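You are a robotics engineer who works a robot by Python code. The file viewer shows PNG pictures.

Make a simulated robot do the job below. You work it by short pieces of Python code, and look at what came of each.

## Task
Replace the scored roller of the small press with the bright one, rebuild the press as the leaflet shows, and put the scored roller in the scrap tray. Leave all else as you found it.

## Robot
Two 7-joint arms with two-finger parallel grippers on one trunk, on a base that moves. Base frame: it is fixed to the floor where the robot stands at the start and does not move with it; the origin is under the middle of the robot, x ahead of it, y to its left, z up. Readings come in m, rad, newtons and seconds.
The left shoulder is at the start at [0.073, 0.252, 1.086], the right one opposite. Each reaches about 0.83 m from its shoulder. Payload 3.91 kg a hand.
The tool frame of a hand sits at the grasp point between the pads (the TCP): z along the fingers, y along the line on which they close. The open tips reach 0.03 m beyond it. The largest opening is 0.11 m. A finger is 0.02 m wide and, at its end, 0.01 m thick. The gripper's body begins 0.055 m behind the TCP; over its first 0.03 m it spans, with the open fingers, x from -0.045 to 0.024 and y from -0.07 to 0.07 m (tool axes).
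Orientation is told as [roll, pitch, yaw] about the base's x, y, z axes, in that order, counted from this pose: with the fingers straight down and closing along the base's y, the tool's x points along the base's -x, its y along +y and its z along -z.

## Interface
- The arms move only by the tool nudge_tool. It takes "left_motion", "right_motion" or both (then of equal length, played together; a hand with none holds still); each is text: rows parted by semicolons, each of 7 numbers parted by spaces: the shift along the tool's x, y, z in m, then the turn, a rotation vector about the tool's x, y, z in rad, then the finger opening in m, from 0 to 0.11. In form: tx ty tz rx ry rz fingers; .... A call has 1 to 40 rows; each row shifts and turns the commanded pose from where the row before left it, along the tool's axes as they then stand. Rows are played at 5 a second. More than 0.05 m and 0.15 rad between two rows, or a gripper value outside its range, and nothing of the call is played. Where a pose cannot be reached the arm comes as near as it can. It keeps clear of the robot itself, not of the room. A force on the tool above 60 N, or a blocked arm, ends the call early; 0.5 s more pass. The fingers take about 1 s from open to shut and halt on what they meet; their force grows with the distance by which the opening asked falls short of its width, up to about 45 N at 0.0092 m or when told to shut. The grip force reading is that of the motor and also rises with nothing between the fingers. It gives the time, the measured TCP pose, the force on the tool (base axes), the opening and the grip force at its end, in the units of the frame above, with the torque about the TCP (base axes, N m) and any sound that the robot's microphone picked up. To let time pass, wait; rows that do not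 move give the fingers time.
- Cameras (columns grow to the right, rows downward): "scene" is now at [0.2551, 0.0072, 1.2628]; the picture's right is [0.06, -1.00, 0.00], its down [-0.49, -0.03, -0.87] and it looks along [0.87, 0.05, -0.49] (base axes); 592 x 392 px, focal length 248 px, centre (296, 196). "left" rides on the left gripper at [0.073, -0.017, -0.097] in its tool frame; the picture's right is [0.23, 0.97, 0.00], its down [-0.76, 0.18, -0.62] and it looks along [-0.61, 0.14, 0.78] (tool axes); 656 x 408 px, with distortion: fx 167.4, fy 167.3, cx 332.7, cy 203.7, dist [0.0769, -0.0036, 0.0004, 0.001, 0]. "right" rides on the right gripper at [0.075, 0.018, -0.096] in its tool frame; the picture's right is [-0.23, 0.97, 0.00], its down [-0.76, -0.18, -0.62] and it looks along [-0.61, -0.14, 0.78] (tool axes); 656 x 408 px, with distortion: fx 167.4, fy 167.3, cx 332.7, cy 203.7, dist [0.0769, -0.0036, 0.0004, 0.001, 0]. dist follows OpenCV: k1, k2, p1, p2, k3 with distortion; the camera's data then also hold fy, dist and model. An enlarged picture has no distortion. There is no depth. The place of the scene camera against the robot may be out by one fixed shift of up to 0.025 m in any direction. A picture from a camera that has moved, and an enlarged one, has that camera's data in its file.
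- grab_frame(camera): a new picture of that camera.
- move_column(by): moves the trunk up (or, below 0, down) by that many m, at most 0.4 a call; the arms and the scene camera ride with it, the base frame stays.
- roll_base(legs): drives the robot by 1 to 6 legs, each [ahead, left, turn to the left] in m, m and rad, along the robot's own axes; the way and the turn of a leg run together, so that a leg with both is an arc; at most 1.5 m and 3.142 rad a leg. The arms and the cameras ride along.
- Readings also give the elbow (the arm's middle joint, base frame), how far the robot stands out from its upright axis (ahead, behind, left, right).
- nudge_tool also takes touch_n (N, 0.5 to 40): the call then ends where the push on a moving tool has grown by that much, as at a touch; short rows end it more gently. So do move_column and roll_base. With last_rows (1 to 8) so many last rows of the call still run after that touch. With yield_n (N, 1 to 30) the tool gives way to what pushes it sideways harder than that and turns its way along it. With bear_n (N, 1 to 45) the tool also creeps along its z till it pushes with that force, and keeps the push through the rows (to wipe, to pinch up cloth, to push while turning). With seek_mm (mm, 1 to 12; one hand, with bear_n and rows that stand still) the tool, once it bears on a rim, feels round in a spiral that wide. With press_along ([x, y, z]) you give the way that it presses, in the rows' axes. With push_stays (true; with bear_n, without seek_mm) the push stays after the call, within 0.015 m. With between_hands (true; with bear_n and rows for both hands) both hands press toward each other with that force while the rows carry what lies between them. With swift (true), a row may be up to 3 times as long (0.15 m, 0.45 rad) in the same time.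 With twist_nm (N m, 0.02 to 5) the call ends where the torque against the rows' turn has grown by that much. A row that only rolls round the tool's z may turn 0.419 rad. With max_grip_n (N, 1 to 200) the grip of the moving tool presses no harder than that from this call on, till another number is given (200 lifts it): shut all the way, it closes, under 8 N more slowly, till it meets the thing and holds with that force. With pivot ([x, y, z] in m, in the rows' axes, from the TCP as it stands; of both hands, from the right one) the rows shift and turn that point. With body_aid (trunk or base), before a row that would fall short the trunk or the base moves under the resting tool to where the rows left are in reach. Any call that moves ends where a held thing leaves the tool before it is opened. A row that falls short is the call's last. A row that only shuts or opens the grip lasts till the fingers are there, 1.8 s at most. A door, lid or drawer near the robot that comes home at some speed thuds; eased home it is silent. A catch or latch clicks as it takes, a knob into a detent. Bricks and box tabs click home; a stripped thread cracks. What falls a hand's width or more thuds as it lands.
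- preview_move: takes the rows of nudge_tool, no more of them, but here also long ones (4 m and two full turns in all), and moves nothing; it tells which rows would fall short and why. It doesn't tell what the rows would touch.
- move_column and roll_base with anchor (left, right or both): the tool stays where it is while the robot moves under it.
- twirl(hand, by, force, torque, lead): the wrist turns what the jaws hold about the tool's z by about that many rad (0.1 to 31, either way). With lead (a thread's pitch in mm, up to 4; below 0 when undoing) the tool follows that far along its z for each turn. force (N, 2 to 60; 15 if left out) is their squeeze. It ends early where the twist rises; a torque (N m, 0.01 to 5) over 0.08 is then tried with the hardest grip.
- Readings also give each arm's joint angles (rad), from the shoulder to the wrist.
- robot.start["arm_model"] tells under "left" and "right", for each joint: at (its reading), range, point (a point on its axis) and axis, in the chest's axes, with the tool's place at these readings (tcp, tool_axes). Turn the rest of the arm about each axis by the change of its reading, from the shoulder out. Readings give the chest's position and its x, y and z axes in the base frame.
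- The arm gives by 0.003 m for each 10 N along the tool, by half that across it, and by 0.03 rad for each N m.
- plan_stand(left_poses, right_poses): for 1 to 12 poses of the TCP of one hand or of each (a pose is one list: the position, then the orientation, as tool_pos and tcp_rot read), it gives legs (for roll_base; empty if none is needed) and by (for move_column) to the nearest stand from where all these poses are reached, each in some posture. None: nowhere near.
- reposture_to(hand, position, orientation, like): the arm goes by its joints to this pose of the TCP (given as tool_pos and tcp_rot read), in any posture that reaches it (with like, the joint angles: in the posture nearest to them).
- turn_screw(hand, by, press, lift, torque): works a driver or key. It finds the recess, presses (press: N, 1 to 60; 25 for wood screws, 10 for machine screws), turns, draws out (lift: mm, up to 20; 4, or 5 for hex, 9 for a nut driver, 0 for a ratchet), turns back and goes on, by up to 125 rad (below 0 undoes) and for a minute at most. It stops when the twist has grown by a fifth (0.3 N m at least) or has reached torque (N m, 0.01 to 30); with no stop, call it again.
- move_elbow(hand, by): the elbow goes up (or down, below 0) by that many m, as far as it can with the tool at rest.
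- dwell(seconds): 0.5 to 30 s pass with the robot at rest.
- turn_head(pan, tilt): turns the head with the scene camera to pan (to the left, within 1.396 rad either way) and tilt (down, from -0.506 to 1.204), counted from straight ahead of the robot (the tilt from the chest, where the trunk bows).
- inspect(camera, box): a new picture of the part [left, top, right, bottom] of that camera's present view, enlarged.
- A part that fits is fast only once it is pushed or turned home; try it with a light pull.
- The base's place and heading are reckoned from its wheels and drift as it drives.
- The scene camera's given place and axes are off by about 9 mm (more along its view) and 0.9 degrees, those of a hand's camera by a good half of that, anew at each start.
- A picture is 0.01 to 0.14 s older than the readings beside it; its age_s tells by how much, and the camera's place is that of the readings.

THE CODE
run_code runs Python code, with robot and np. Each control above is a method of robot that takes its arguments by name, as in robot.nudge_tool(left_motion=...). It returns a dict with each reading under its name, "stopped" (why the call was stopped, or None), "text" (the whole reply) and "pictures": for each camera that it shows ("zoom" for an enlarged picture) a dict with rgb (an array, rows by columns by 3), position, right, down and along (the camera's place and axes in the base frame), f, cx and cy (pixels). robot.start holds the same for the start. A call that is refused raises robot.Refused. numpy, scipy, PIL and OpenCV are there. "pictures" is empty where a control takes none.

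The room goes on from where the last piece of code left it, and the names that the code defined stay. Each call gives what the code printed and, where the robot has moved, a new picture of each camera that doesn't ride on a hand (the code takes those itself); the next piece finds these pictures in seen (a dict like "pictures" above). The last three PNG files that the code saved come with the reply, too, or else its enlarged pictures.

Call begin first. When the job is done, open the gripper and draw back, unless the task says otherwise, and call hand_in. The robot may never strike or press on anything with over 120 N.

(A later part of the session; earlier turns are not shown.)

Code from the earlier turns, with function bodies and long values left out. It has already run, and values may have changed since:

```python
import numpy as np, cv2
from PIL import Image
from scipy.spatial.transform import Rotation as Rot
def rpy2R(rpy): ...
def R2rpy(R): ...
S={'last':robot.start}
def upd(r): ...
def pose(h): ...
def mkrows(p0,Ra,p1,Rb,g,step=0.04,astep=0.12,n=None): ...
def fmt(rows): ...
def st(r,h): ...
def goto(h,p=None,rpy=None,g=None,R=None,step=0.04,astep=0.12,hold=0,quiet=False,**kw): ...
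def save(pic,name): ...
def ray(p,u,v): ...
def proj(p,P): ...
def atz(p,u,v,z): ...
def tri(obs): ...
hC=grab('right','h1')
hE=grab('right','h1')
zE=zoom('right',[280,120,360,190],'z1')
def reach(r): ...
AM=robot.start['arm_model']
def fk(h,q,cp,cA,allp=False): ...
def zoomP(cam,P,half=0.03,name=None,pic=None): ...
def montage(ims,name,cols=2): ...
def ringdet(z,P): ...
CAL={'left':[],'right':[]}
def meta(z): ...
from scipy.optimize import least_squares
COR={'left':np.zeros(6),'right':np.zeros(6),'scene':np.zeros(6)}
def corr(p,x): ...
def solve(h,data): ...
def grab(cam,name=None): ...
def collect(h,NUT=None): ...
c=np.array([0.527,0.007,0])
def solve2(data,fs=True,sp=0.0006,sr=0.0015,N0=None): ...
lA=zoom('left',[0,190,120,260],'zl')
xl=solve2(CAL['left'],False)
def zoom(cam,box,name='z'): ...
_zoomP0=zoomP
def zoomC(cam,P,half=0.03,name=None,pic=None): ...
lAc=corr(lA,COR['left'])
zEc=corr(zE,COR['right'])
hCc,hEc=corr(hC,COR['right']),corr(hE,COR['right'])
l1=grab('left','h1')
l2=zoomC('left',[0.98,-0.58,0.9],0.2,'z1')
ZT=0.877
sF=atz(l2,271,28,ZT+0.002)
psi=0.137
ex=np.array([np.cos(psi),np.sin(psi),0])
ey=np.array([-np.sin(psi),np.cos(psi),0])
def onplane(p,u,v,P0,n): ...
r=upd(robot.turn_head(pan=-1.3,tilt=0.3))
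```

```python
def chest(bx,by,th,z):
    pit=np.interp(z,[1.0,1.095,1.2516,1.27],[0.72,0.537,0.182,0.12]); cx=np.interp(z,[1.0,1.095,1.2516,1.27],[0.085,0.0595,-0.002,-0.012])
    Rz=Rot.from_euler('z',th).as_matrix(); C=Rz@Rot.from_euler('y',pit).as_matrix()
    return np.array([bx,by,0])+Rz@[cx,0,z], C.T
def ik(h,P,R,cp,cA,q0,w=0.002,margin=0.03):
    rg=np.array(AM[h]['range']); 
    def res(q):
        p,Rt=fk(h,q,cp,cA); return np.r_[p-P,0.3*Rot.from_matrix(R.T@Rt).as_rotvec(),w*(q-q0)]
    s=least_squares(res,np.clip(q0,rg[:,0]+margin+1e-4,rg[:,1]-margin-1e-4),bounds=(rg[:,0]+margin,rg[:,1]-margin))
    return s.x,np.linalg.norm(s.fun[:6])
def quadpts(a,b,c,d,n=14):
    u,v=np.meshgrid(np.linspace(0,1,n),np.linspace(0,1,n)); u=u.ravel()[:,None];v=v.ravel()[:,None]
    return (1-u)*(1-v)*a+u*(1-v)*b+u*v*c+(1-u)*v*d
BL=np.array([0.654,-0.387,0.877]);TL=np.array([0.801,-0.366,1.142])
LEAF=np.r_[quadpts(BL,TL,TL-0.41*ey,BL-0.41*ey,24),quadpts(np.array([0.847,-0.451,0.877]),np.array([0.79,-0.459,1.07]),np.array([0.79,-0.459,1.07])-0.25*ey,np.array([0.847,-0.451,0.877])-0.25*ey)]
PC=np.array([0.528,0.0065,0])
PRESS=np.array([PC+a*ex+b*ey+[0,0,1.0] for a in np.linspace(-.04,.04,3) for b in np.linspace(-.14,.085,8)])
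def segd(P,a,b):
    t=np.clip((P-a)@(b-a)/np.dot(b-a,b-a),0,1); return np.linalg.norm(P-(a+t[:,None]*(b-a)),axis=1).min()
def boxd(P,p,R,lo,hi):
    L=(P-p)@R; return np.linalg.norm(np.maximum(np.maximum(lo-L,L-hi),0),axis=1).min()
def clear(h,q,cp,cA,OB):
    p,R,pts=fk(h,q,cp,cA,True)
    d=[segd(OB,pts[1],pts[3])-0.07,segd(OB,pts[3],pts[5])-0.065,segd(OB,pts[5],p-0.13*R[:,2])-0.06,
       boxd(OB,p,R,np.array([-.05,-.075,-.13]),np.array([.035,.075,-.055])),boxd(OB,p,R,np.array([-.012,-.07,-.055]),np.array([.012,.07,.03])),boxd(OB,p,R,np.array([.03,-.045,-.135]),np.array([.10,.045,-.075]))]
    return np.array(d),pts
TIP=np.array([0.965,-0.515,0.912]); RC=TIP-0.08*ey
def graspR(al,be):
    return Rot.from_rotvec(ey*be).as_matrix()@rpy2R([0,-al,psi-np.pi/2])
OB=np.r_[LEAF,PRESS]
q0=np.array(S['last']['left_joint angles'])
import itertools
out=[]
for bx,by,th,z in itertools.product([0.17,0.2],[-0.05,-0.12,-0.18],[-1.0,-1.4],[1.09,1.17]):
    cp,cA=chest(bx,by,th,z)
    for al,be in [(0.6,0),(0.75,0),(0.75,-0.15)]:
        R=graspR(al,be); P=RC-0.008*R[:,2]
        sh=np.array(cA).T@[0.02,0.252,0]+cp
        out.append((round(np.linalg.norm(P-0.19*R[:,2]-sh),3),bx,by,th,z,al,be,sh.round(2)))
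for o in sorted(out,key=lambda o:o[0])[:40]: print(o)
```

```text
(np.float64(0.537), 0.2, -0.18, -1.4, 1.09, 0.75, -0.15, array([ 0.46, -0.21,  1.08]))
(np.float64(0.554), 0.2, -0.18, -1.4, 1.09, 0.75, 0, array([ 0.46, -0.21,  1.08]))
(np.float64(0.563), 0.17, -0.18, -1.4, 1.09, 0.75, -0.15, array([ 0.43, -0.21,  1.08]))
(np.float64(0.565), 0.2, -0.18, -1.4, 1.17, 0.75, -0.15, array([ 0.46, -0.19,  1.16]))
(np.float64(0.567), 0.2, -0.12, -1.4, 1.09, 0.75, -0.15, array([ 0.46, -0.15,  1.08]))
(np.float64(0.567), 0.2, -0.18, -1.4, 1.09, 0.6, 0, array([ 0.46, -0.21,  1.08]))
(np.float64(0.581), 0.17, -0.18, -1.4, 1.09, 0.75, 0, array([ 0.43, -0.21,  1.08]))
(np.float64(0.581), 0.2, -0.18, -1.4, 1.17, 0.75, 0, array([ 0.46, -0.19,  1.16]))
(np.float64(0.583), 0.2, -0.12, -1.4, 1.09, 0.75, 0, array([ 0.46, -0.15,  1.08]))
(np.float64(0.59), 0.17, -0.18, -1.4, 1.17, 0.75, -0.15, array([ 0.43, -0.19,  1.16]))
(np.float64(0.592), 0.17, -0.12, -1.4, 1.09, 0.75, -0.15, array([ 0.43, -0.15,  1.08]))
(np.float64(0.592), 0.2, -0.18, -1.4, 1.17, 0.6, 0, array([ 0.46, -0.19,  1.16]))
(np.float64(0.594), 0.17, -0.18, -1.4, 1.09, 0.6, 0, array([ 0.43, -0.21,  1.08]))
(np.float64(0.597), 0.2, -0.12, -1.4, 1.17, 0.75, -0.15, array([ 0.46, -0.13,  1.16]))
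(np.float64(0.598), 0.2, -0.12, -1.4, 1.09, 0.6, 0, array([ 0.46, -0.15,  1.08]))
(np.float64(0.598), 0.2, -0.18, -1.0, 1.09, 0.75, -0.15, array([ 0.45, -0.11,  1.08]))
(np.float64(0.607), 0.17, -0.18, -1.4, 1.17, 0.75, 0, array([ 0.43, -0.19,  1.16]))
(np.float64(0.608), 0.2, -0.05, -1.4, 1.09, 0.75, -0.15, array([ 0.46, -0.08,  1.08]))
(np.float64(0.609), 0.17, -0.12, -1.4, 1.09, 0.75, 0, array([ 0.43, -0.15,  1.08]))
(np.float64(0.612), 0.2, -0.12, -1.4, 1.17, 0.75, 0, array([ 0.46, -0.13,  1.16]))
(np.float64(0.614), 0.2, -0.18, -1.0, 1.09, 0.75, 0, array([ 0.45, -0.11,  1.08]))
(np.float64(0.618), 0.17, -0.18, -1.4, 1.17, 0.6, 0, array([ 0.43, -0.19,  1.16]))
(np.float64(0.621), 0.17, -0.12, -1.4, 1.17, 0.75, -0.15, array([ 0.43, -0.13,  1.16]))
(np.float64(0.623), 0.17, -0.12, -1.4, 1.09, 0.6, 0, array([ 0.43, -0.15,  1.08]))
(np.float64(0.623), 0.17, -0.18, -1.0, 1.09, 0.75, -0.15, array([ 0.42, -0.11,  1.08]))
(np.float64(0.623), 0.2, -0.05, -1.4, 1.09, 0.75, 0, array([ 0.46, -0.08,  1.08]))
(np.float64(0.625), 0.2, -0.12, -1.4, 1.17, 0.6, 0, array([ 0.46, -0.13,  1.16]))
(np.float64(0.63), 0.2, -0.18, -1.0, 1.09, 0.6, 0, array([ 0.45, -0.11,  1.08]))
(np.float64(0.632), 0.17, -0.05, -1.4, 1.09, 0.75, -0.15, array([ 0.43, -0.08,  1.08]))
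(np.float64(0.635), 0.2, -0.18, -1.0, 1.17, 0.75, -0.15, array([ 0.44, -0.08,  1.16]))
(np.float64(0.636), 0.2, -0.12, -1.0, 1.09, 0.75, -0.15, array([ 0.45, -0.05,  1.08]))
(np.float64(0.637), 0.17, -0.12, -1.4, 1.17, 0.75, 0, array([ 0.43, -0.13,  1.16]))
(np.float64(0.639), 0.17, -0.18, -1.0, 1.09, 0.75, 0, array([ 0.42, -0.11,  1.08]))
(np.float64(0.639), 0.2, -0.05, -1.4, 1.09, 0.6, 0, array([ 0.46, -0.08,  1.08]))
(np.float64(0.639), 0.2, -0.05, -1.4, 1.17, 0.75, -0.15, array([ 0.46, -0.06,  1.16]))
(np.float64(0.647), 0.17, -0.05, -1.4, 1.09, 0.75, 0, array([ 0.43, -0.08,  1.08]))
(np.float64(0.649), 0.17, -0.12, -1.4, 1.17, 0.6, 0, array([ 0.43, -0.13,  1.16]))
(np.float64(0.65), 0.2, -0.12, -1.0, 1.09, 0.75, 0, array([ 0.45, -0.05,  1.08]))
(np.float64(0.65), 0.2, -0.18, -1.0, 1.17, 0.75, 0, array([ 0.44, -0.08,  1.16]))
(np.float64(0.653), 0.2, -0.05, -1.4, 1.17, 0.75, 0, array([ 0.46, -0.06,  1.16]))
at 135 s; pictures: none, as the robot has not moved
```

```python
rng=np.random.default_rng(0)
def iks(h,P,R,cp,cA,n=12):
    rg=np.array(AM[h]['range']); sol=[]
    for i in range(n):
        q,e=ik(h,P,R,cp,cA,rng.uniform(rg[:,0],rg[:,1]),w=0.0005)
        if e<0.002: sol.append(q)
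    return sol
np.set_printoptions(suppress=True,precision=4,linewidth=160)
for bx,by,th,z,al,be in [(0.2,-0.16,-1.4,1.15,0.65,-0.1),(0.2,-0.16,-1.4,1.09,0.65,0),(0.22,-0.16,-1.43,1.17,0.65,-0.1)]:
    cp,cA=chest(bx,by,th,z); R=graspR(al,be); P=RC-0.008*R[:,2]
    print(bx,by,th,z,al,be)
    for q in iks('left',P,R,cp,cA,14):
        d,pts=clear('left',q,cp,cA,OB); print('  ',q.round(2),'elb',pts[3].round(2),d.round(3))
```

```text
0.2 -0.16 -1.4 1.15 0.65 -0.1
   [ 2.45  0.63  2.54  1.09 -1.87 -0.69 -1.75] elb [ 0.71 -0.38  1.24] [ 0.065 -0.046  0.074  0.046  0.041  0.071]
   [ 2.19  0.41  2.11  1.09 -1.33 -1.03 -1.77] elb [ 0.66 -0.43  1.19] [ 0.08  -0.061  0.074  0.046  0.041  0.071]
   [-0.81  1.84  0.81  1.09 -1.07  0.61  2.65] elb [ 0.79 -0.23  1.16] [ 0.07  -0.     0.074  0.046  0.041  0.071]
   [ 1.19  0.58  0.69  1.09 -2.83  1.53  2.25] elb [ 0.69 -0.34  0.97] [-0.027 -0.044  0.074  0.046  0.041  0.071]
   [ 0.97  0.97  0.09  1.09  0.98 -1.26 -0.53] elb [ 0.75 -0.25  1.  ] [0.04  0.02  0.074 0.046 0.041 0.071]
   [-0.69  1.88  0.6   1.09  2.21 -0.56 -0.55] elb [ 0.78 -0.23  1.17] [ 0.066 -0.006  0.074  0.046  0.041  0.071]
   [ 1.82  1.35 -1.61  1.09 -1.36  0.74  2.73] elb [ 0.79 -0.22  1.12] [0.075 0.013 0.074 0.046 0.041 0.071]
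   [ 0.98  0.91  0.18  1.09 -2.25  1.31  2.57] elb [ 0.74 -0.26  0.99] [0.041 0.016 0.074 0.046 0.041 0.071]
0.2 -0.16 -1.4 1.09 0.65 0
   [2.21 0.35 1.72 1.13 2.07 1.43 1.55] elb [ 0.65 -0.47  1.1 ] [ 0.038 -0.057  0.085  0.05   0.041  0.073]
   [2.46 0.42 2.03 1.13 1.7  1.18 1.47] elb [ 0.67 -0.44  1.17] [ 0.038 -0.062  0.085  0.05   0.041  0.073]
   [-0.39  1.76  0.72  1.13  2.05 -0.82 -0.47] elb [ 0.79 -0.22  1.11] [0.032 0.022 0.085 0.05  0.041 0.073]
   [ 2.83  1.36 -2.54  1.13 -1.03  0.79  2.65] elb [ 0.79 -0.22  1.12] [0.033 0.02  0.085 0.05  0.041 0.073]
   [2.11 0.34 1.59 1.13 2.22 1.52 1.61] elb [ 0.65 -0.47  1.08] [ 0.038 -0.059  0.085  0.05   0.041  0.073]
   [-1.    1.71  1.51  1.13  1.84 -0.93 -0.41] elb [ 0.8  -0.21  1.08] [0.029 0.033 0.085 0.05  0.041 0.073]
   [-0.1   2.    0.02  1.13 -0.46  0.63  2.38] elb [ 0.78 -0.25  1.17] [ 0.037 -0.009  0.085  0.05   0.041  0.073]
   [2.57 0.48 2.18 1.13 1.51 1.06 1.46] elb [ 0.68 -0.42  1.19] [ 0.038 -0.056  0.085  0.05   0.041  0.073]
   [-0.1   2.06 -0.08  1.13 -0.27  0.6   2.27] elb [ 0.77 -0.26  1.18] [ 0.038 -0.017  0.085  0.05   0.041  0.073]
   [ 1.42  0.63  0.71  1.13 -2.83  1.74  2.29] elb [ 0.71 -0.37  0.93] [-0.048 -0.041  0.085  0.05   0.041  0.073]
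0.22 -0.16 -1.43 1.17 0.65 -0.1
   [-1.12  1.75  1.15  1.18  1.84 -0.61 -0.35] elb [ 0.81 -0.22  1.16] [0.082 0.014 0.074 0.046 0.041 0.071]
   [-0.79  1.81  0.68  1.18 -1.11  0.52  2.73] elb [ 0.81 -0.23  1.18] [0.076 0.007 0.074 0.046 0.041 0.071]
   [-0.57  1.94  0.25  1.18 -0.71  0.4   2.52] elb [ 0.8  -0.25  1.21] [ 0.069 -0.002  0.074  0.046  0.041  0.071]
   [ 2.02  0.34  1.99  1.18 -1.12 -1.12 -1.79] elb [ 0.66 -0.45  1.18] [ 0.083 -0.057  0.074  0.046  0.041  0.071]
   [ 1.11  1.35 -0.81  1.18  1.54 -0.8  -0.31] elb [ 0.8  -0.21  1.11] [0.084 0.027 0.074 0.046 0.041 0.071]
   [ 1.46  1.39 -1.28  1.18  1.66 -0.72 -0.32] elb [ 0.81 -0.21  1.13] [0.089 0.021 0.074 0.046 0.041 0.071]
   [2.35 0.57 2.45 1.18 1.51 0.74 1.26] elb [ 0.71 -0.4   1.25] [ 0.076 -0.043  0.074  0.046  0.041  0.071]
   [ 1.42  1.39 -1.23  1.18  1.65 -0.73 -0.32] elb [ 0.81 -0.21  1.13] [0.089 0.022 0.074 0.046 0.041 0.071]
   [-0.59  2.28 -0.29  1.18 -2.41 -0.41 -1.59] elb [ 0.76 -0.32  1.26] [ 0.063 -0.016  0.074  0.046  0.041  0.071]
   [2.2  0.44 2.23 1.18 1.77 0.93 1.28] elb [ 0.68 -0.43  1.22] [ 0.082 -0.063  0.074  0.046  0.041  0.071]
at 135 s; pictures: none, as the robot has not moved
```

```python
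def swivel(h,P,R,cp,cA,qi,n=15):
    # sweep q3 about the usual branch
    out=[];rg=np.array(AM[h]['range'])
    for q3 in np.linspace(-1.9,0.9,n):
        def res(y):
            q=np.r_[y[:2],q3,y[2:]]; p,Rt=fk(h,q,cp,cA); return np.r_[p-P,0.3*Rot.from_matrix(R.T@Rt).as_rotvec()]
        idx=[0,1,3,4,5,6]
        s=least_squares(res,np.clip(qi[idx],rg[idx,0]+.02,rg[idx,1]-.02),bounds=(rg[idx,0],rg[idx,1]),max_nfev=40)
        if np.linalg.norm(s.fun)<0.002:
            qi=np.r_[s.x[:2],q3,s.x[2:]]; out.append(qi)
    return out
qi=np.array([1.9,1.35,-1.6,1.1,1.7,-0.72,-0.32])
import time;t=time.time()
for bx,by,th,z,al,be in [(0.2,-0.08,-1.4,1.15,0.8,0),(0.2,-0.08,-1.4,1.09,0.8,0),(0.2,-0.14,-1.4,1.15,0.8,0.1),(0.2,-0.14,-1.4,1.2,0.8,0.0),(0.17,-0.12,-1.4,1.12,0.8,0.0)]:
    cp,cA=chest(bx,by,th,z); R=graspR(al,be); P=RC+0.012*ey-0.019*R[:,2]
    print(bx,by,th,z,al,be)
    for q in swivel('left',P,R,cp,cA,qi,6):
        d,pts=clear('left',q,cp,cA,OB); print('  ',q.round(2),'elb',pts[3].round(2),d.round(3))
print(time.time()-t)
```

```text
0.2 -0.08 -1.4 1.15 0.8 0
   [ 1.97  1.18 -1.9   0.85  2.3  -0.61 -0.71] elb [ 0.78 -0.19  1.13] [0.067 0.031 0.083 0.05  0.043 0.07 ]
   [ 1.66  1.19 -1.34  0.85  1.95 -0.72 -0.6 ] elb [ 0.78 -0.18  1.1 ] [0.054 0.04  0.083 0.05  0.043 0.07 ]
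   [ 1.37  1.13 -0.78  0.85  1.62 -0.86 -0.56] elb [ 0.77 -0.19  1.07] [0.038 0.044 0.083 0.05  0.043 0.07 ]
   [ 1.2   0.97 -0.22  0.85  1.24 -1.04 -0.59] elb [ 0.75 -0.2   1.03] [0.019 0.042 0.083 0.05  0.043 0.07 ]
   [ 1.23  0.73  0.34  0.85  0.73 -1.27 -0.75] elb [ 0.72 -0.25  1.  ] [0.011 0.02  0.083 0.05  0.043 0.07 ]
   [ 1.43  0.49  0.9   0.85  0.14 -1.4  -1.04] elb [ 0.68 -0.31  1.01] [ 0.013 -0.029  0.083  0.05   0.043  0.07 ]
0.2 -0.08 -1.4 1.09 0.8 0
   [ 2.29  1.3  -1.9   1.02  2.06 -0.71 -0.51] elb [ 0.79 -0.17  1.09] [0.012 0.05  0.083 0.05  0.043 0.07 ]
   [ 1.9   1.31 -1.34  1.02  1.83 -0.82 -0.45] elb [ 0.79 -0.17  1.06] [0.003 0.056 0.083 0.05  0.043 0.07 ]
   [ 1.55  1.25 -0.78  1.02  1.6  -0.94 -0.43] elb [ 0.79 -0.18  1.03] [-0.009  0.061  0.083  0.05   0.043  0.07 ]
   [ 1.32  1.09 -0.22  1.02  1.28 -1.14 -0.46] elb [ 0.77 -0.2   0.99] [-0.024  0.061  0.083  0.05   0.043  0.07 ]
   [ 1.35  0.78  0.34  1.02  0.76 -1.42 -0.64] elb [ 0.73 -0.25  0.94] [-0.026  0.038  0.083  0.05   0.043  0.07 ]
   [ 1.62  0.48  0.9   1.02  0.08 -1.58 -1.01] elb [ 0.68 -0.34  0.96] [-0.023 -0.038  0.083  0.05   0.043  0.07 ]
0.2 -0.14 -1.4 1.15 0.8 0.1
   [ 1.99  1.37 -1.9   1.02  2.35 -0.65 -0.73] elb [ 0.79 -0.19  1.13] [0.072 0.04  0.093 0.055 0.043 0.07 ]
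   [ 1.58  1.37 -1.34  1.02  2.13 -0.72 -0.64] elb [ 0.79 -0.19  1.11] [0.066 0.046 0.093 0.055 0.043 0.07 ]
   [ 1.2   1.32 -0.78  1.02  1.9  -0.82 -0.57] elb [ 0.79 -0.18  1.08] [0.054 0.052 0.093 0.055 0.043 0.07 ]
   [ 0.94  1.17 -0.22  1.02  1.57 -1.   -0.54] elb [ 0.77 -0.19  1.04] [0.036 0.055 0.093 0.055 0.043 0.07 ]
   [ 0.98  0.87  0.34  1.02  1.03 -1.32 -0.63] elb [ 0.74 -0.24  0.98] [0.024 0.038 0.093 0.055 0.043 0.07 ]
   [ 1.27  0.55  0.9   1.02  0.33 -1.58 -0.96] elb [ 0.69 -0.33  0.98] [-0.02  -0.035  0.093  0.055  0.043  0.07 ]
0.2 -0.14 -1.4 1.2 0.8 0.0
   [ 1.73  1.27 -1.9   0.94  2.45 -0.51 -0.85] elb [ 0.78 -0.2   1.17] [0.096 0.021 0.083 0.05  0.043 0.07 ]
   [ 1.38  1.27 -1.34  0.94  2.11 -0.59 -0.71] elb [ 0.78 -0.19  1.14] [0.104 0.029 0.083 0.05  0.043 0.07 ]
   [ 1.05  1.21 -0.78  0.94  1.8  -0.71 -0.63] elb [ 0.77 -0.19  1.11] [0.088 0.035 0.083 0.05  0.043 0.07 ]
   [ 0.85  1.06 -0.22  0.94  1.43 -0.91 -0.62] elb [ 0.76 -0.2   1.06] [0.064 0.037 0.083 0.05  0.043 0.07 ]
   [ 0.87  0.78  0.34  0.94  0.92 -1.18 -0.75] elb [ 0.72 -0.24  1.02] [0.045 0.019 0.083 0.05  0.043 0.07 ]
   [ 1.11  0.51  0.9   0.94  0.32 -1.39 -1.06] elb [ 0.67 -0.32  1.02] [ 0.011 -0.037  0.083  0.05   0.043  0.07 ]
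0.17 -0.12 -1.4 1.12 0.8 0.0
   [ 2.13  1.32 -1.9   0.91  2.26 -0.71 -0.74] elb [ 0.76 -0.2   1.11] [0.042 0.027 0.083 0.05  0.043 0.07 ]
   [ 1.76  1.32 -1.34  0.91  2.01 -0.79 -0.66] elb [ 0.76 -0.2   1.09] [0.036 0.033 0.083 0.05  0.043 0.07 ]
   [ 1.41  1.27 -0.78  0.91  1.75 -0.9  -0.61] elb [ 0.76 -0.2   1.06] [0.025 0.038 0.083 0.05  0.043 0.07 ]
   [ 1.2   1.12 -0.22  0.91  1.4  -1.08 -0.61] elb [ 0.74 -0.21  1.02] [0.011 0.038 0.083 0.05  0.043 0.07 ]
   [ 1.23  0.86  0.34  0.91  0.87 -1.34 -0.74] elb [ 0.71 -0.26  0.98] [0.011 0.017 0.083 0.05  0.043 0.07 ]
   [ 1.48  0.59  0.9   0.91  0.19 -1.52 -1.05] elb [ 0.67 -0.34  0.98] [-0.014 -0.045  0.083  0.05   0.043  0.07 ]
0.7978646755218506
at 135 s; pictures: none, as the robot has not moved
```

```python
r=goto('left',[0.36,0.24,1.25],[0,0,0]); reach(r)
r=goto('right',[0.33,-0.28,1.22],[0,0,0]); reach(r)
r=upd(robot.turn_head(pan=0.8,tilt=0.6))
r=upd(robot.roll_base(legs=[[0,0,-1.4]])); print(r['text'])
grab('left','h1');grab('right','h2');
```

```text
left pos [0.3573 0.2382 1.2512] rot [ 0.    -0.003  0.002] F [-0.3, 1.0, -0.8] T [0.0, 0.0, 0.0] w 0.1101 gf 0.1 stop None
right pos [ 0.3329 -0.2788  1.2229] rot [ 0.003 -0.006  0.002] F [-1.3, -0.4, -0.4] T [-0.01, 0.0, -0.01] w 0.1101 gf 0.0 stop None
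clock: 143.8
left_tool_pos: [0.2978, -0.3094, 1.2492]
left_tcp_rot: [0.003, 0.0, -1.387]
left_ft_force: [0.2, 0.0, -0.5]
left_torque: [0.01, -0.04, 0.0]
left_gripper_width: 0.1101
left_grip_force: 0.0
left_joint angles: [2.351, 0.909, -1.688, 2.011, 2.059, -1.74, 1.121]
left_elbow: [0.525, -0.109, 1.3747]
right_tool_pos: [-0.2141, -0.3777, 1.2222]
right_tcp_rot: [0.002, -0.006, -1.387]
right_ft_force: [0.3, 0.6, 0.7]
right_torque: [0.02, 0.01, 0.01]
right_gripper_width: 0.1101
right_grip_force: 0.0
right_joint angles: [2.11, 1.087, -1.438, 2.149, -1.175, 1.843, -2.016]
right_elbow: [-0.4949, -0.2738, 1.3164]
trunk travel left (down, up): [-0.502, 0.012]
robot x, y, heading: [0.0008, -0.0015, -1.388]
stands out: [0.408, 0.28, 0.564, 0.601]
chest position: [-0.001, 0.0072, 1.2527]
chest axes: [[0.1786, -0.9679, -0.1765], [0.9834, 0.1814, 0.0001], [0.0319, -0.1736, 0.9843]]
head pan, tilt: [0.801, 0.602]
at 144 s; pictures: scene, h1.png, h2.png
```

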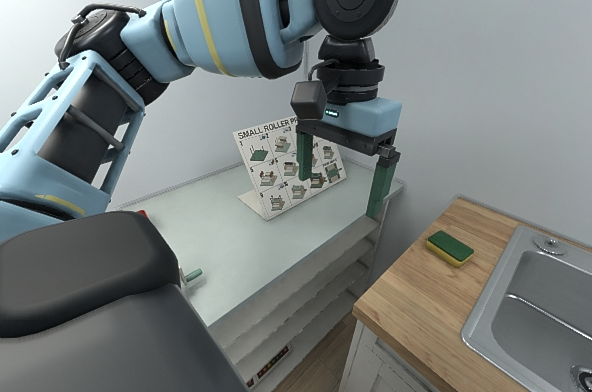

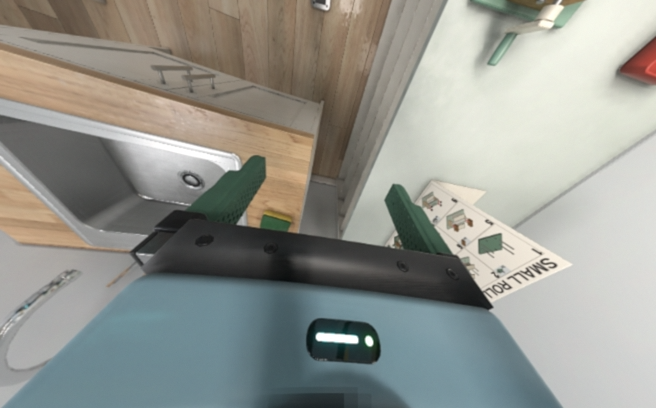

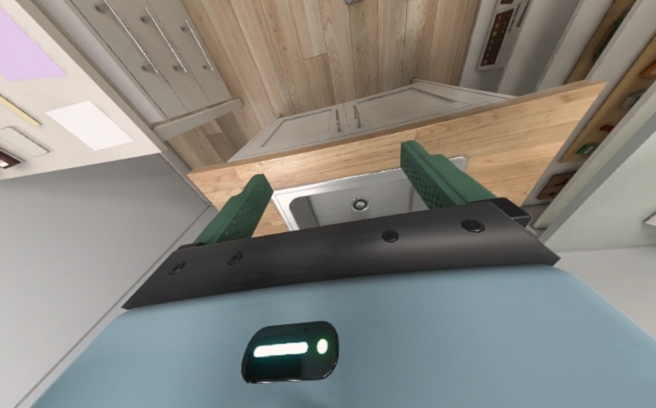

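```python
r=upd(robot.move_column(by=-0.10)); print(r['chest position'],r['chest axes'],r['stands out'])
r=goto('left',[0.27,-0.33,1.13],[0,0.6,-1.75]); reach(r)
b1=grab('left','h1')
r=goto('left',[0.38,-0.22,1.13],[0,0.6,-1.0]); reach(r)
b2=grab('left','h2')
```

```text
[0.0089, -0.0457, 1.1489] [[0.1632, -0.8798, -0.4465], [0.9832, 0.1824, 0.0], [0.0815, -0.439, 0.8948]] [0.404, 0.29, 0.573, 0.609]
left pos [ 0.2696 -0.3295  1.1272] rot [ 0.001  0.601 -1.749] F [0.5, 0.6, 0.4] T [-0.01, -0.01, -0.02] w 0.1101 gf 0.1 stop None
left pos [ 0.3798 -0.2212  1.1302] rot [-0.006  0.602 -1.006] F [0.3, 0.3, 0.5] T [-0.02, 0.01, 0.06] w 0.1101 gf 0.0 stop None
at 149 s; pictures: scene, h1.png, h2.png
```

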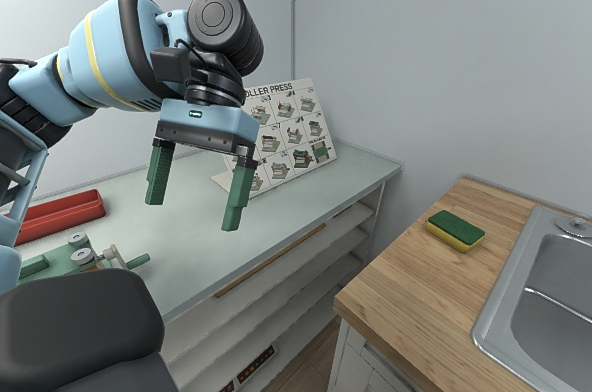

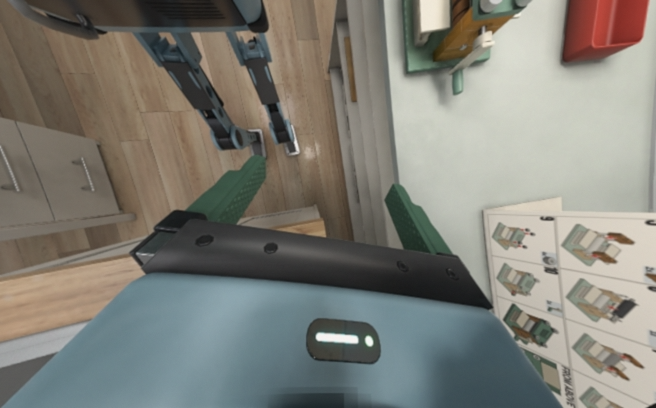

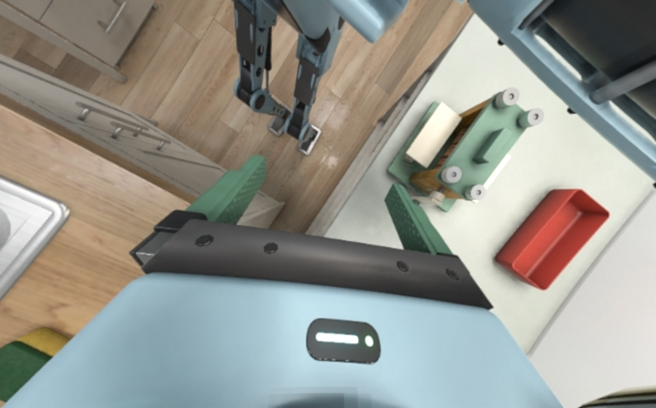

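```python
print([atz(b1,*uv,ZT) for uv in [(385,5),(398,180)]],[atz(b2,*uv,ZT) for uv in [(472,12),(307,232)]])
def driveto(x,y,th,**kw):
    bx,by,bt=S['last']['robot x, y, heading']; d=Rot.from_euler('z',-bt).apply([x-bx,y-by,0])
    legs=[[float(d[0]),float(d[1]),0.0]]
    if abs(th-bt)>0.03: legs.append([0,0,float(th-bt)])
    r=upd(robot.roll_base(legs=legs,**kw)); print(r['robot x, y, heading'],r['stopped'],r['left_elbow']); return r
r=goto('left',[0.28,-0.26,1.18],[0,0.5,-1.39]); reach(r); print(r['left_elbow'])
r=driveto(0.15,-0.13,-1.39)
r=goto('left',[0.42,-0.33,1.15],[0,0.6,-1.43]); reach(r)
b1=grab('left','h1')
```

```text
[array([0.4061, 0.0447, 0.877 ]), array([ 0.4575, -0.2973,  0.877 ])] [array([0.3587, 0.2697, 0.877 ]), array([ 0.4205, -0.3038,  0.877 ])]
left pos [ 0.2812 -0.2599  1.1807] rot [ 0.008  0.5   -1.383] F [-0.6, 0.0, 0.4] T [-0.01, 0.03, 0.04] w 0.1101 gf 0.1 stop None
[0.5291, -0.1579, 1.2776]
[0.1478, -0.1284, -1.388] None [0.678, -0.2818, 1.2777]
left pos [ 0.4221 -0.3288  1.1521] rot [ 0.002  0.6   -1.426] F [0.1, -0.4, -0.2] T [0.01, 0.0, 0.02] w 0.1101 gf 0.2 stop None
at 153 s; pictures: scene, h1.png
```

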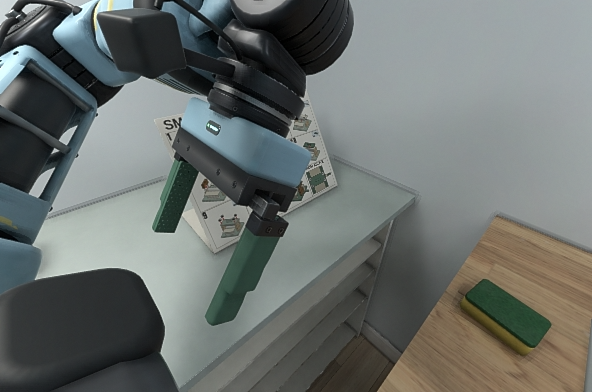

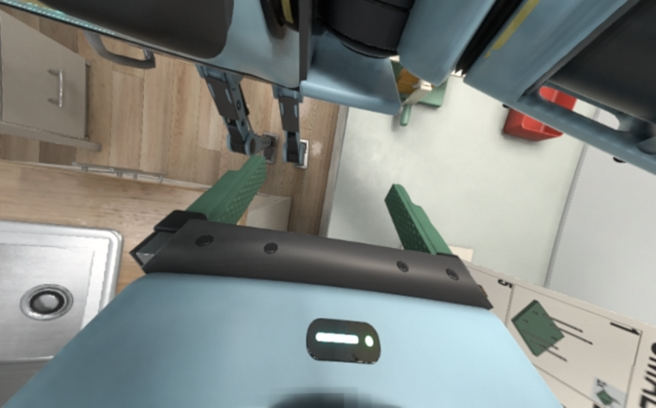

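```python
def curclear(h='left'):
    r=S['last']; d,pts=clear(h,np.array(r[h+'_joint angles']),np.array(r['chest position']),r['chest axes'],OB); print('clear',d.round(3),'q',np.round(r[h+'_joint angles'],2),'elb',r[h+'_elbow'],'chest',r['chest position'])
curclear()
r=goto('left',[0.50,-0.33,1.20],[0,0.1,-1.43]); reach(r); curclear()
r=driveto(0.198,-0.14,-1.39,touch_n=10); curclear()
r=goto('left',[0.68,-0.25,1.20],[0,0.0,-1.43]); reach(r); curclear()
r=goto('left',[0.82,-0.20,1.15],[0,-0.2,-1.43]); reach(r); curclear()
grab('left','h1');
```

```text
clear [0.099 0.124 0.317 0.272 0.205 0.308] q [ 2.66  0.97 -1.69  2.22  2.68 -1.86  1.34] elb [0.6921, -0.2698, 1.2611] chest [0.1558, -0.1702, 1.1481]
left pos [ 0.5001 -0.3306  1.2   ] rot [-0.009  0.098 -1.435] F [0.0, -0.5, 0.5] T [-0.02, -0.01, 0.0] w 0.1101 gf 0.0 stop None
clear [0.095 0.165 0.293 0.244 0.219 0.3  ] q [ 2.9   1.22 -1.59  2.22  2.44 -2.01  1.17] elb [0.7202, -0.1794, 1.2473] chest [0.1556, -0.1701, 1.1486]
[0.1898, -0.136, -1.388] stopped in leg 1: the robot was blocked (the scanner: something stands in the base's way); the commanded pose is now the measured one [0.7643, -0.1877, 1.2494]
clear [0.082 0.144 0.258 0.207 0.18  0.261] q [ 2.89  1.21 -1.59  2.22  2.44 -2.01  1.17] elb [0.7643, -0.1877, 1.2494] chest [0.1985, -0.1798, 1.1489]
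left pos [ 0.548  -0.3359  1.1998] rot [-0.012  0.095 -1.432] F [0.2, 0.1, -1.2] T [-0.03, -0.01, -0.01] w 0.1101 gf 0.1 stop None
['left hand out of reach, approached as far as the arm can: row 1 (row 1: joint 1, 6 at its end (1 is at the shoulder); short by 0.026 m and 0.017 rad)']
clear [0.082 0.151 0.251 0.2   0.175 0.256] q [ 2.96  1.24 -1.65  2.23  2.43 -2.01  1.14] elb [0.7674, -0.18, 1.2452] chest [0.1987, -0.1795, 1.149]
left pos [ 0.5497 -0.335   1.1985] rot [-0.011  0.093 -1.433] F [0.3, 0.0, 0.2] T [-0.02, -0.02, -0.05] w 0.1101 gf 0.0 stop None
['left hand out of reach, approached as far as the arm can: row 1 (row 1: joint 1, 6 at its end (1 is at the shoulder); short by 0.035 m and 0.035 rad)']
clear [0.082 0.151 0.251 0.2   0.174 0.255] q [ 2.96  1.24 -1.65  2.23  2.43 -2.01  1.14] elb [0.7663, -0.1742, 1.2479] chest [0.1986, -0.1797, 1.149]
at 159 s; pictures: scene, h1.png
```

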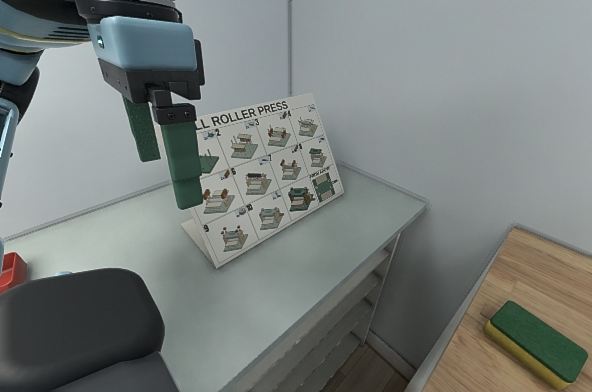

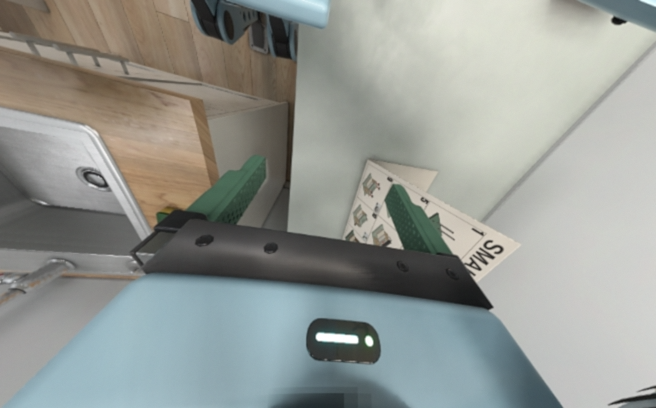

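```python
r=S['last']; cp=np.array(r['chest position']); cA=r['chest axes']; qc=np.array(r['left_joint angles'])
WALL=quadpts(np.array([1.01,0,0.877]),np.array([1.01,0,1.5]),np.array([1.12,-0.85,1.5]),np.array([1.12,-0.85,0.877]),25)
OB=np.r_[LEAF,PRESS,WALL]
Rg=graspR(0.8,0.1); Pg=RC+0.012*ey-0.019*Rg[:,2]
qs=[];q=np.array([1.58,1.37,-1.34,1.02,2.13,-0.72,-0.64])
for back in [0,0.05,0.1,0.15,0.2,0.25,0.3]:
    q,e=ik('left',Pg-back*Rg[:,2]-ex*back*0.25,Rg,cp,cA,q); d,pts=clear('left',q,cp,cA,OB); print(back,round(e,4),q.round(2),pts[3].round(2),d.round(3)); qs.append(q)
for t in np.linspace(0,1,11):
    q=qc+(qs[-1]-qc)*t; p,R=fk('left',q,cp,cA); d,pts=clear('left',q,cp,cA,OB); print(p.round(3),R2rpy(R).round(2),pts[3].round(2),d.round(3))
```

```text
0 0.0 [ 1.63  1.33 -1.31  0.96  2.13 -0.76 -0.67] [ 0.78 -0.19  1.11] [0.062 0.032 0.037 0.023 0.036 0.059]
0.05 0.0 [ 1.65  1.5  -1.31  1.19  2.06 -0.76 -0.54] [ 0.78 -0.14  1.13] [0.066 0.042 0.047 0.032 0.044 0.069]
0.1 0.0 [ 1.67  1.63 -1.28  1.36  2.03 -0.79 -0.46] [ 0.78 -0.1   1.15] [0.071 0.051 0.056 0.041 0.046 0.077]
0.15 0.0 [ 1.69  1.76 -1.24  1.5   2.01 -0.84 -0.4 ] [ 0.77 -0.06  1.16] [0.073 0.06  0.065 0.051 0.047 0.087]
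0.2 0.0 [ 1.71  1.87 -1.19  1.61  2.02 -0.9  -0.36] [ 0.76 -0.03  1.17] [0.076 0.069 0.058 0.04  0.048 0.073]
0.25 0.0 [ 1.73  1.97 -1.14  1.68  2.05 -0.97 -0.34] [0.74 0.   1.18] [0.077 0.079 0.067 0.027 0.032 0.064]
0.3 0.0 [ 1.75  2.07 -1.07  1.74  2.09 -1.06 -0.33] [0.73 0.03 1.19] [0.078 0.088 0.093 0.051 0.02  0.085]
[ 0.55  -0.335  1.198] [-0.01  0.09 -1.43] [ 0.77 -0.18  1.25] [0.082 0.151 0.251 0.2   0.174 0.255]
[ 0.555 -0.356  1.189] [-0.2   0.06 -1.49] [ 0.77 -0.17  1.22] [0.08  0.136 0.22  0.181 0.162 0.224]
[ 0.568 -0.377  1.181] [-0.36 -0.01 -1.51] [ 0.78 -0.15  1.19] [0.078 0.123 0.187 0.157 0.149 0.192]
[ 0.588 -0.397  1.172] [-0.49 -0.1  -1.5 ] [ 0.78 -0.14  1.17] [0.075 0.109 0.151 0.128 0.132 0.158]
[ 0.616 -0.413  1.163] [-0.59 -0.2  -1.45] [ 0.78 -0.11  1.16] [0.073 0.095 0.113 0.092 0.101 0.122]
[ 0.651 -0.424  1.152] [-0.64 -0.3  -1.38] [ 0.78 -0.09  1.15] [0.071 0.081 0.076 0.052 0.064 0.082]
[ 0.694 -0.428  1.141] [-0.66 -0.41 -1.3 ] [ 0.77 -0.06  1.14] [0.071 0.071 0.043 0.012 0.023 0.042]
[ 0.741 -0.424  1.132] [-0.62 -0.52 -1.24] [ 0.76 -0.04  1.15] [0.071 0.07  0.023 0.    0.    0.01 ]
[ 0.791 -0.412  1.125] [-0.54 -0.63 -1.21] [ 0.75 -0.01  1.15] [0.073 0.082 0.028 0.011 0.    0.032]
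[ 0.842 -0.391  1.125] [-0.38 -0.73 -1.23] [0.74 0.01 1.17] [0.076 0.108 0.056 0.032 0.    0.053]
[ 0.891 -0.363  1.133] [-0.14 -0.79 -1.33] [0.73 0.03 1.19] [0.078 0.088 0.093 0.051 0.02  0.085]
at 159 s; pictures: none, as the robot has not moved
```

```python
p=grab('left'); print(proj(p,[BL,TL,[0.847,-0.362,0.877]]), atz(p,367,160,ZT+0.002), atz(p,521,245,1.142), atz(p,438,171,ZT+0.002))
rg=np.array(AM['left']['range'])
qg=qs[3]
n=9
def tres(x):
    Q=np.r_[[qc],x.reshape(n,7),[qg]]; o=[np.diff(Q,axis=0).ravel()*0.1,np.diff(Q,2,axis=0).ravel()*0.15]
    for a in Q[1:-1]:
        d,_=clear('left',a,cp,cA,OB); o.append(np.maximum(0,np.array([.06,.07,.07,.07,.07,.07])-d)*4)
    return np.concatenate(o)
qv,e=ik('left',np.array([0.78,-0.25,1.22]),rpy2R([-0.4,-0.7,-1.3]),cp,cA,(qc+qg)/2); print(qv,e)
X0=np.array([np.array([np.interp(t,[0,0.55,1],[qc[j],qv[j],qg[j]]) for j in range(7)]) for t in np.linspace(0,1,n+2)[1:-1]])
lo=np.tile(rg[:,0]+0.08,n);hi=np.tile(rg[:,1]-0.08,n)
s=least_squares(tres,np.clip(X0.ravel(),lo+1e-3,hi-1e-3),bounds=(lo,hi),max_nfev=25)
PATH=np.r_[[qc],s.x.reshape(n,7),[qg]]
for q in PATH:
    p,R=fk('left',q,cp,cA); d,pts=clear('left',q,cp,cA,OB); print(q.round(2),p.round(3),R2rpy(R).round(2),pts[3].round(2),d.round(3))
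```

```text
[[361.2805 163.2095]
 [498.4083 251.9367]
 [429.7335 178.1012]] [ 0.6635 -0.3737  0.879 ] [ 0.8141 -0.3462  1.142 ] [ 0.852  -0.3377  0.879 ]
[ 2.5175  2.0328 -1.0305  1.8662  2.1308 -1.8664  0.0625] 1.136764030421575e-05
[ 2.96  1.24 -1.65  2.23  2.43 -2.01  1.14] [ 0.55  -0.335  1.198] [-0.01  0.09 -1.43] [ 0.77 -0.18  1.25] [0.082 0.151 0.251 0.2   0.174 0.255]
[ 2.89  1.38 -1.53  2.17  2.39 -1.92  0.98] [ 0.566 -0.349  1.212] [-0.24 -0.06 -1.47] [ 0.78 -0.15  1.21] [0.08  0.15  0.225 0.182 0.164 0.227]
[ 2.81  1.51 -1.41  2.1   2.34 -1.83  0.82] [ 0.594 -0.359  1.23 ] [-0.43 -0.25 -1.43] [ 0.78 -0.12  1.18] [0.076 0.156 0.201 0.16  0.152 0.2  ]
[ 2.74  1.64 -1.3   2.04  2.3  -1.73  0.66] [ 0.632 -0.363  1.25 ] [-0.58 -0.45 -1.33] [ 0.78 -0.09  1.15] [0.072 0.167 0.182 0.139 0.13  0.176]
[ 2.65  1.75 -1.2   1.97  2.25 -1.62  0.5 ] [ 0.68  -0.361  1.266] [-0.71 -0.63 -1.19] [ 0.77 -0.06  1.13] [0.067 0.166 0.172 0.124 0.1   0.16 ]
[ 2.54  1.84 -1.13  1.9   2.2  -1.51  0.34] [ 0.731 -0.359  1.274] [-0.78 -0.78 -1.04] [ 0.76 -0.03  1.12] [0.062 0.156 0.167 0.118 0.078 0.147]
[ 2.4   1.89 -1.09  1.82  2.13 -1.39  0.19] [ 0.784 -0.371  1.265] [-0.76 -0.87 -0.95] [ 0.75 -0.02  1.13] [0.064 0.141 0.146 0.118 0.076 0.126]
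[ 2.24  1.9  -1.07  1.73  2.06 -1.25  0.03] [ 0.84  -0.388  1.251] [-0.66 -0.97 -0.93] [ 0.75 -0.01  1.14] [0.069 0.112 0.117 0.106 0.089 0.109]
[ 2.07  1.88 -1.07  1.64  1.99 -1.1  -0.13] [ 0.894 -0.41   1.219] [-0.43 -1.02 -1.05] [ 0.75 -0.01  1.15] [0.072 0.086 0.091 0.075 0.07  0.074]
[ 1.88  1.84 -1.11  1.56  1.91 -0.95 -0.29] [ 0.938 -0.438  1.152] [-0.07 -0.97 -1.33] [ 0.76 -0.03  1.16] [0.074 0.068 0.071 0.051 0.056 0.077]
[ 1.69  1.76 -1.24  1.5   2.01 -0.84 -0.4 ] [ 0.932 -0.466  1.029] [-0.14 -0.79 -1.33] [ 0.77 -0.06  1.16] [0.073 0.06  0.065 0.051 0.047 0.087]
at 159 s; pictures: none, as the robot has not moved
```

```python
DR=np.array([0.010,0.018,0]); OB=np.r_[LEAF,PRESS,WALL]+DR; RCn=RC+DR
Pg=RCn+0.012*ey-0.019*Rg[:,2]
qg,e=ik('left',Pg-0.17*Rg[:,2]-ex*0.02,Rg,cp,cA,qg)
s=least_squares(tres,s.x,bounds=(lo,hi),max_nfev=25)
PATH=np.r_[[qc],s.x.reshape(n,7),[qg]]
for q in PATH[1:7]:
    p,R=fk('left',q,cp,cA); r=goto('left',p,R=R,touch_n=10); reach(r); print(q.round(2)); curclear()
    if r['stopped'] or np.linalg.norm(r['left_tool_pos']-p)>0.015: break
```

```text
left pos [ 0.5569 -0.3587  1.2121] rot [-0.229 -0.057 -1.495] F [0.1, 0.3, 0.8] T [0.02, 0.02, -0.01] w 0.1101 gf 0.0 stop None
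[ 2.87  1.34 -1.54  2.17  2.38 -1.9   0.96]
clear [0.085 0.13  0.237 0.198 0.179 0.236] q [ 2.79  1.34 -1.45  2.16  2.37 -1.92  0.97] elb [0.7725, -0.1635, 1.218] chest [0.1985, -0.1798, 1.1489]
left pos [ 0.5773 -0.3819  1.2243] rot [-0.405 -0.244 -1.493] F [-0.3, 0.3, -0.3] T [-0.01, -0.03, -0.01] w 0.1101 gf 0.0 stop None
[ 2.78  1.44 -1.44  2.1   2.32 -1.78  0.78]
clear [0.082 0.13  0.211 0.174 0.173 0.208] q [ 2.68  1.44 -1.34  2.1   2.31 -1.79  0.79] elb [0.7804, -0.1449, 1.1899] chest [0.1986, -0.1798, 1.1489]
left pos [ 0.6132 -0.3986  1.2479] rot [-0.528 -0.452 -1.44 ] F [1.1, -0.3, -1.1] T [0.0, 0.0, -0.03] w 0.1101 gf 0.0 stop None
[ 2.69  1.53 -1.33  2.03  2.27 -1.67  0.61]
clear [0.078 0.136 0.189 0.148 0.157 0.178] q [ 2.66  1.53 -1.31  2.02  2.26 -1.67  0.6 ] elb [0.7777, -0.1191, 1.1705] chest [0.1984, -0.1799, 1.1489]
left pos [ 0.6521 -0.4083  1.2663] rot [-0.613 -0.66  -1.361] F [-0.3, -0.5, 0.1] T [0.01, -0.01, -0.05] w 0.1101 gf 0.1 stop None
[ 2.6   1.62 -1.24  1.96  2.22 -1.55  0.43]
clear [0.074 0.143 0.17  0.127 0.135 0.146] q [ 2.65  1.62 -1.28  1.96  2.22 -1.56  0.43] elb [0.7779, -0.0933, 1.154] chest [0.1985, -0.1799, 1.1489]
left pos [ 0.7059 -0.4108  1.2854] rot [-0.667 -0.868 -1.247] F [-0.3, -0.2, 0.4] T [0.0, -0.01, 0.0] w 0.1101 gf 0.1 stop None
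[ 2.5   1.7  -1.14  1.88  2.17 -1.43  0.25]
clear [0.07  0.15  0.158 0.117 0.113 0.112] q [ 2.63  1.7  -1.26  1.88  2.15 -1.45  0.25] elb [0.7703, -0.0737, 1.1399] chest [0.1986, -0.1798, 1.1489]
left pos [ 0.756  -0.4125  1.3036] rot [-0.655 -1.062 -1.162] F [0.2, -0.1, -0.2] T [0.0, -0.02, -0.01] w 0.1101 gf 0.0 stop None
[ 2.41  1.76 -1.06  1.81  2.12 -1.31  0.07]
clear [0.066 0.158 0.158 0.132 0.119 0.098] q [ 2.62  1.74 -1.24  1.81  2.07 -1.34  0.1 ] elb [0.7701, -0.0617, 1.1305] chest [0.1985, -0.1798, 1.1489]
at 173 s; pictures: scene
```

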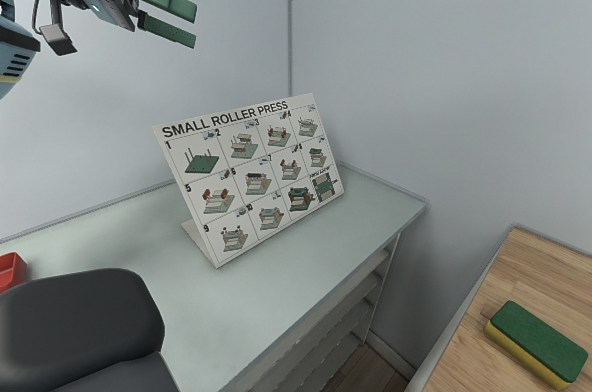

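```python
def segclear(h,p1,R1,n=6):
    r=S['last']; q=np.array(r[h+'_joint angles']); cp=np.array(r['chest position']); cA=r['chest axes']; p0,Ra=pose(h); rv=Rot.from_matrix(Ra.T@R1).as_rotvec(); m=[]
    for t in np.linspace(0,1,n+1)[1:]:
        q,e=ik(h,p0+(p1-p0)*t,Ra@Rot.from_rotvec(rv*t).as_matrix(),cp,cA,q); m.append(clear(h,q,cp,cA,OB)[0])
    return np.min(m,0)
for q in PATH[7:]:
    p,R=fk('left',q,cp,cA); d=segclear('left',p,R); print('seg',d.round(3))
    if d.min()<0.035: break
    r=goto('left',p,R=R,touch_n=8); reach(r); curclear()
    if r['stopped'] or np.linalg.norm(r['left_tool_pos']-p)>0.015: break
l4=grab('left','h1')
```

```text
seg [0.063 0.14  0.145 0.135 0.121 0.098]
left pos [ 0.8169 -0.4043  1.3047] rot [-0.55  -1.192 -1.15 ] F [0.7, -0.1, 0.2] T [0.0, 0.01, 0.02] w 0.1101 gf 0.1 stop None
clear [0.063 0.138 0.143 0.143 0.136 0.102] q [ 2.6   1.79 -1.24  1.72  2.   -1.27 -0.07] elb [0.7661, -0.0477, 1.1263] chest [0.1985, -0.1798, 1.1489]
seg [0.062 0.108 0.113 0.108 0.125 0.093]
left pos [ 0.8698 -0.4034  1.2946] rot [-0.294 -1.259 -1.297] F [0.5, -1.2, 0.3] T [0.03, 0.01, 0.01] w 0.1101 gf 0.0 stop None
clear [0.062 0.108 0.113 0.107 0.124 0.095] q [ 2.56  1.8  -1.25  1.64  1.93 -1.2  -0.22] elb [0.7657, -0.0425, 1.1236] chest [0.1985, -0.1798, 1.1489]
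seg [0.062 0.075 0.08  0.068 0.07  0.068]
left pos [ 0.925  -0.4232  1.2231] rot [-0.122 -1.158 -1.386] F [-0.5, 0.8, 0.2] T [0.0, 0.02, 0.01] w 0.1101 gf 0.0 stop None
clear [0.06  0.072 0.077 0.066 0.069 0.069] q [ 2.47  1.8  -1.36  1.53  1.9  -1.13 -0.36] elb [0.7654, -0.0486, 1.1193] chest [0.1984, -0.1809, 1.1456]
seg [0.059 0.043 0.047 0.034 0.041 0.067]
at 182 s; pictures: scene, h1.png
```

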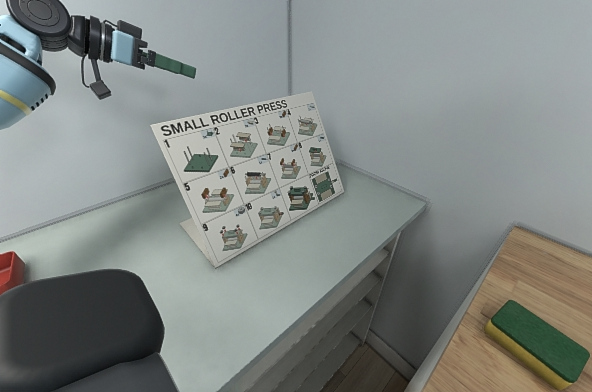

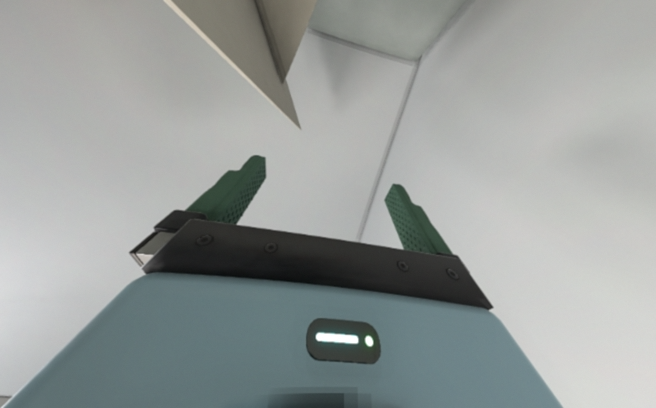

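```python
p=np.array([0.93,-0.45,1.07]); R=graspR(0.75,0.0); d=segclear('left',p,R); print(d.round(3))
if d.min()>0.04:
    r=goto('left',p,R=R,g=0.065,touch_n=8); reach(r); curclear()
l4=grab('left','h1'); l5=zoomC('left',RCn,0.16,'z1')
```

```text
[0.06  0.052 0.047 0.029 0.032 0.059]
Traceback (most recent call last):
  File "code35", line 4, in <module>
    l4=grab('left','h1'); l5=zoomC('left',RCn,0.16,'z1')
                             ~~~~~^^^^^^^^^^^^^^^^^^^^^^
  File "code22", line 7, in zoomC
    def zoomC(cam,P,half=0.03,name=None,pic=None): return corr(_zoomP0(cam,P,half,name,pic),COR[cam])
                                                               ~~~~~~~^^^^^^^^^^^^^^^^^^^^^
  File "code15", line 6, in zoomP
    z=robot.inspect(camera=cam,box=[int(round(b)) for b in box])['pictures']['zoom']
      ~~~~~~~~~~~~~^^^^^^^^^^^^^^^^^^^^^^^^^^^^^^^^^^^^^^^^^^^^^
Refused: -54 is not a number from 0 to 408
at 182 s; pictures: h1.png
```

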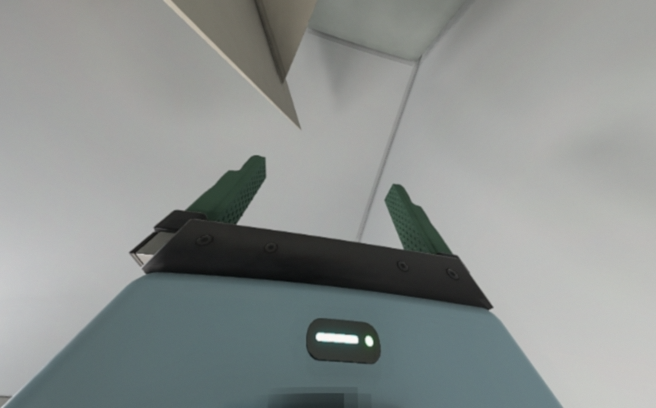

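```python
print([atz(l4,*uv,ZT) for uv in [(417,61),(470,0)]], atz(l4,300,128,1.142))
zw=zoom('left',[380,0,500,80],'z1')
for x in [0.93,0.94,0.95,0.96]:
    p=np.array([x,-0.45,1.07]); R=graspR(0.75,0.0); print(x,segclear('left',p,R).round(3))
```

```text
[array([ 1.1528, -0.8491,  0.877 ]), array([ 1.128 , -0.6739,  0.877 ])] [ 0.8778 -0.7326  1.142 ]
0.93 [0.06  0.052 0.047 0.029 0.032 0.059]
0.94 [0.06  0.058 0.056 0.037 0.036 0.065]
0.95 [0.06  0.064 0.066 0.042 0.04  0.068]
0.96 [0.06  0.056 0.061 0.045 0.043 0.069]
at 182 s; pictures: z1.png
```

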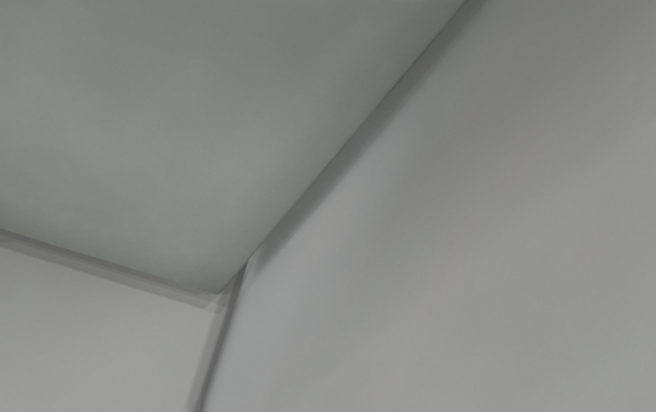

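```python
OB=np.r_[LEAF+DR,PRESS+DR,WALL+DR+[0.012,0,0]]
r=goto('left',[0.945,-0.42,1.20],R=graspR(1.05,0),g=0.065,touch_n=8,quiet=True); reach(r); curclear()
r=goto('left',[0.955,-0.45,1.07],R=graspR(0.75,0),touch_n=8); reach(r); curclear()
l4=grab('left','h1')
```

```text
clear [0.062 0.08  0.085 0.069 0.061 0.082] q [ 2.42  1.8  -1.34  1.51  1.79 -1.17 -0.35] elb [0.7649, -0.048, 1.1258] chest [0.1984, -0.1809, 1.1456]
left pos [ 0.9544 -0.4507  1.0718] rot [ 0.003 -0.753 -1.442] F [-0.3, 0.6, 0.5] T [0.01, 0.01, 0.02] w 0.0647 gf 0.0 stop None
clear [0.066 0.066 0.071 0.054 0.063 0.084] q [ 2.21  1.72 -1.49  1.43  1.77 -1.11 -0.38] elb [0.7723, -0.0708, 1.1357] chest [0.1984, -0.1809, 1.1456]
at 189 s; pictures: scene, h1.png
```

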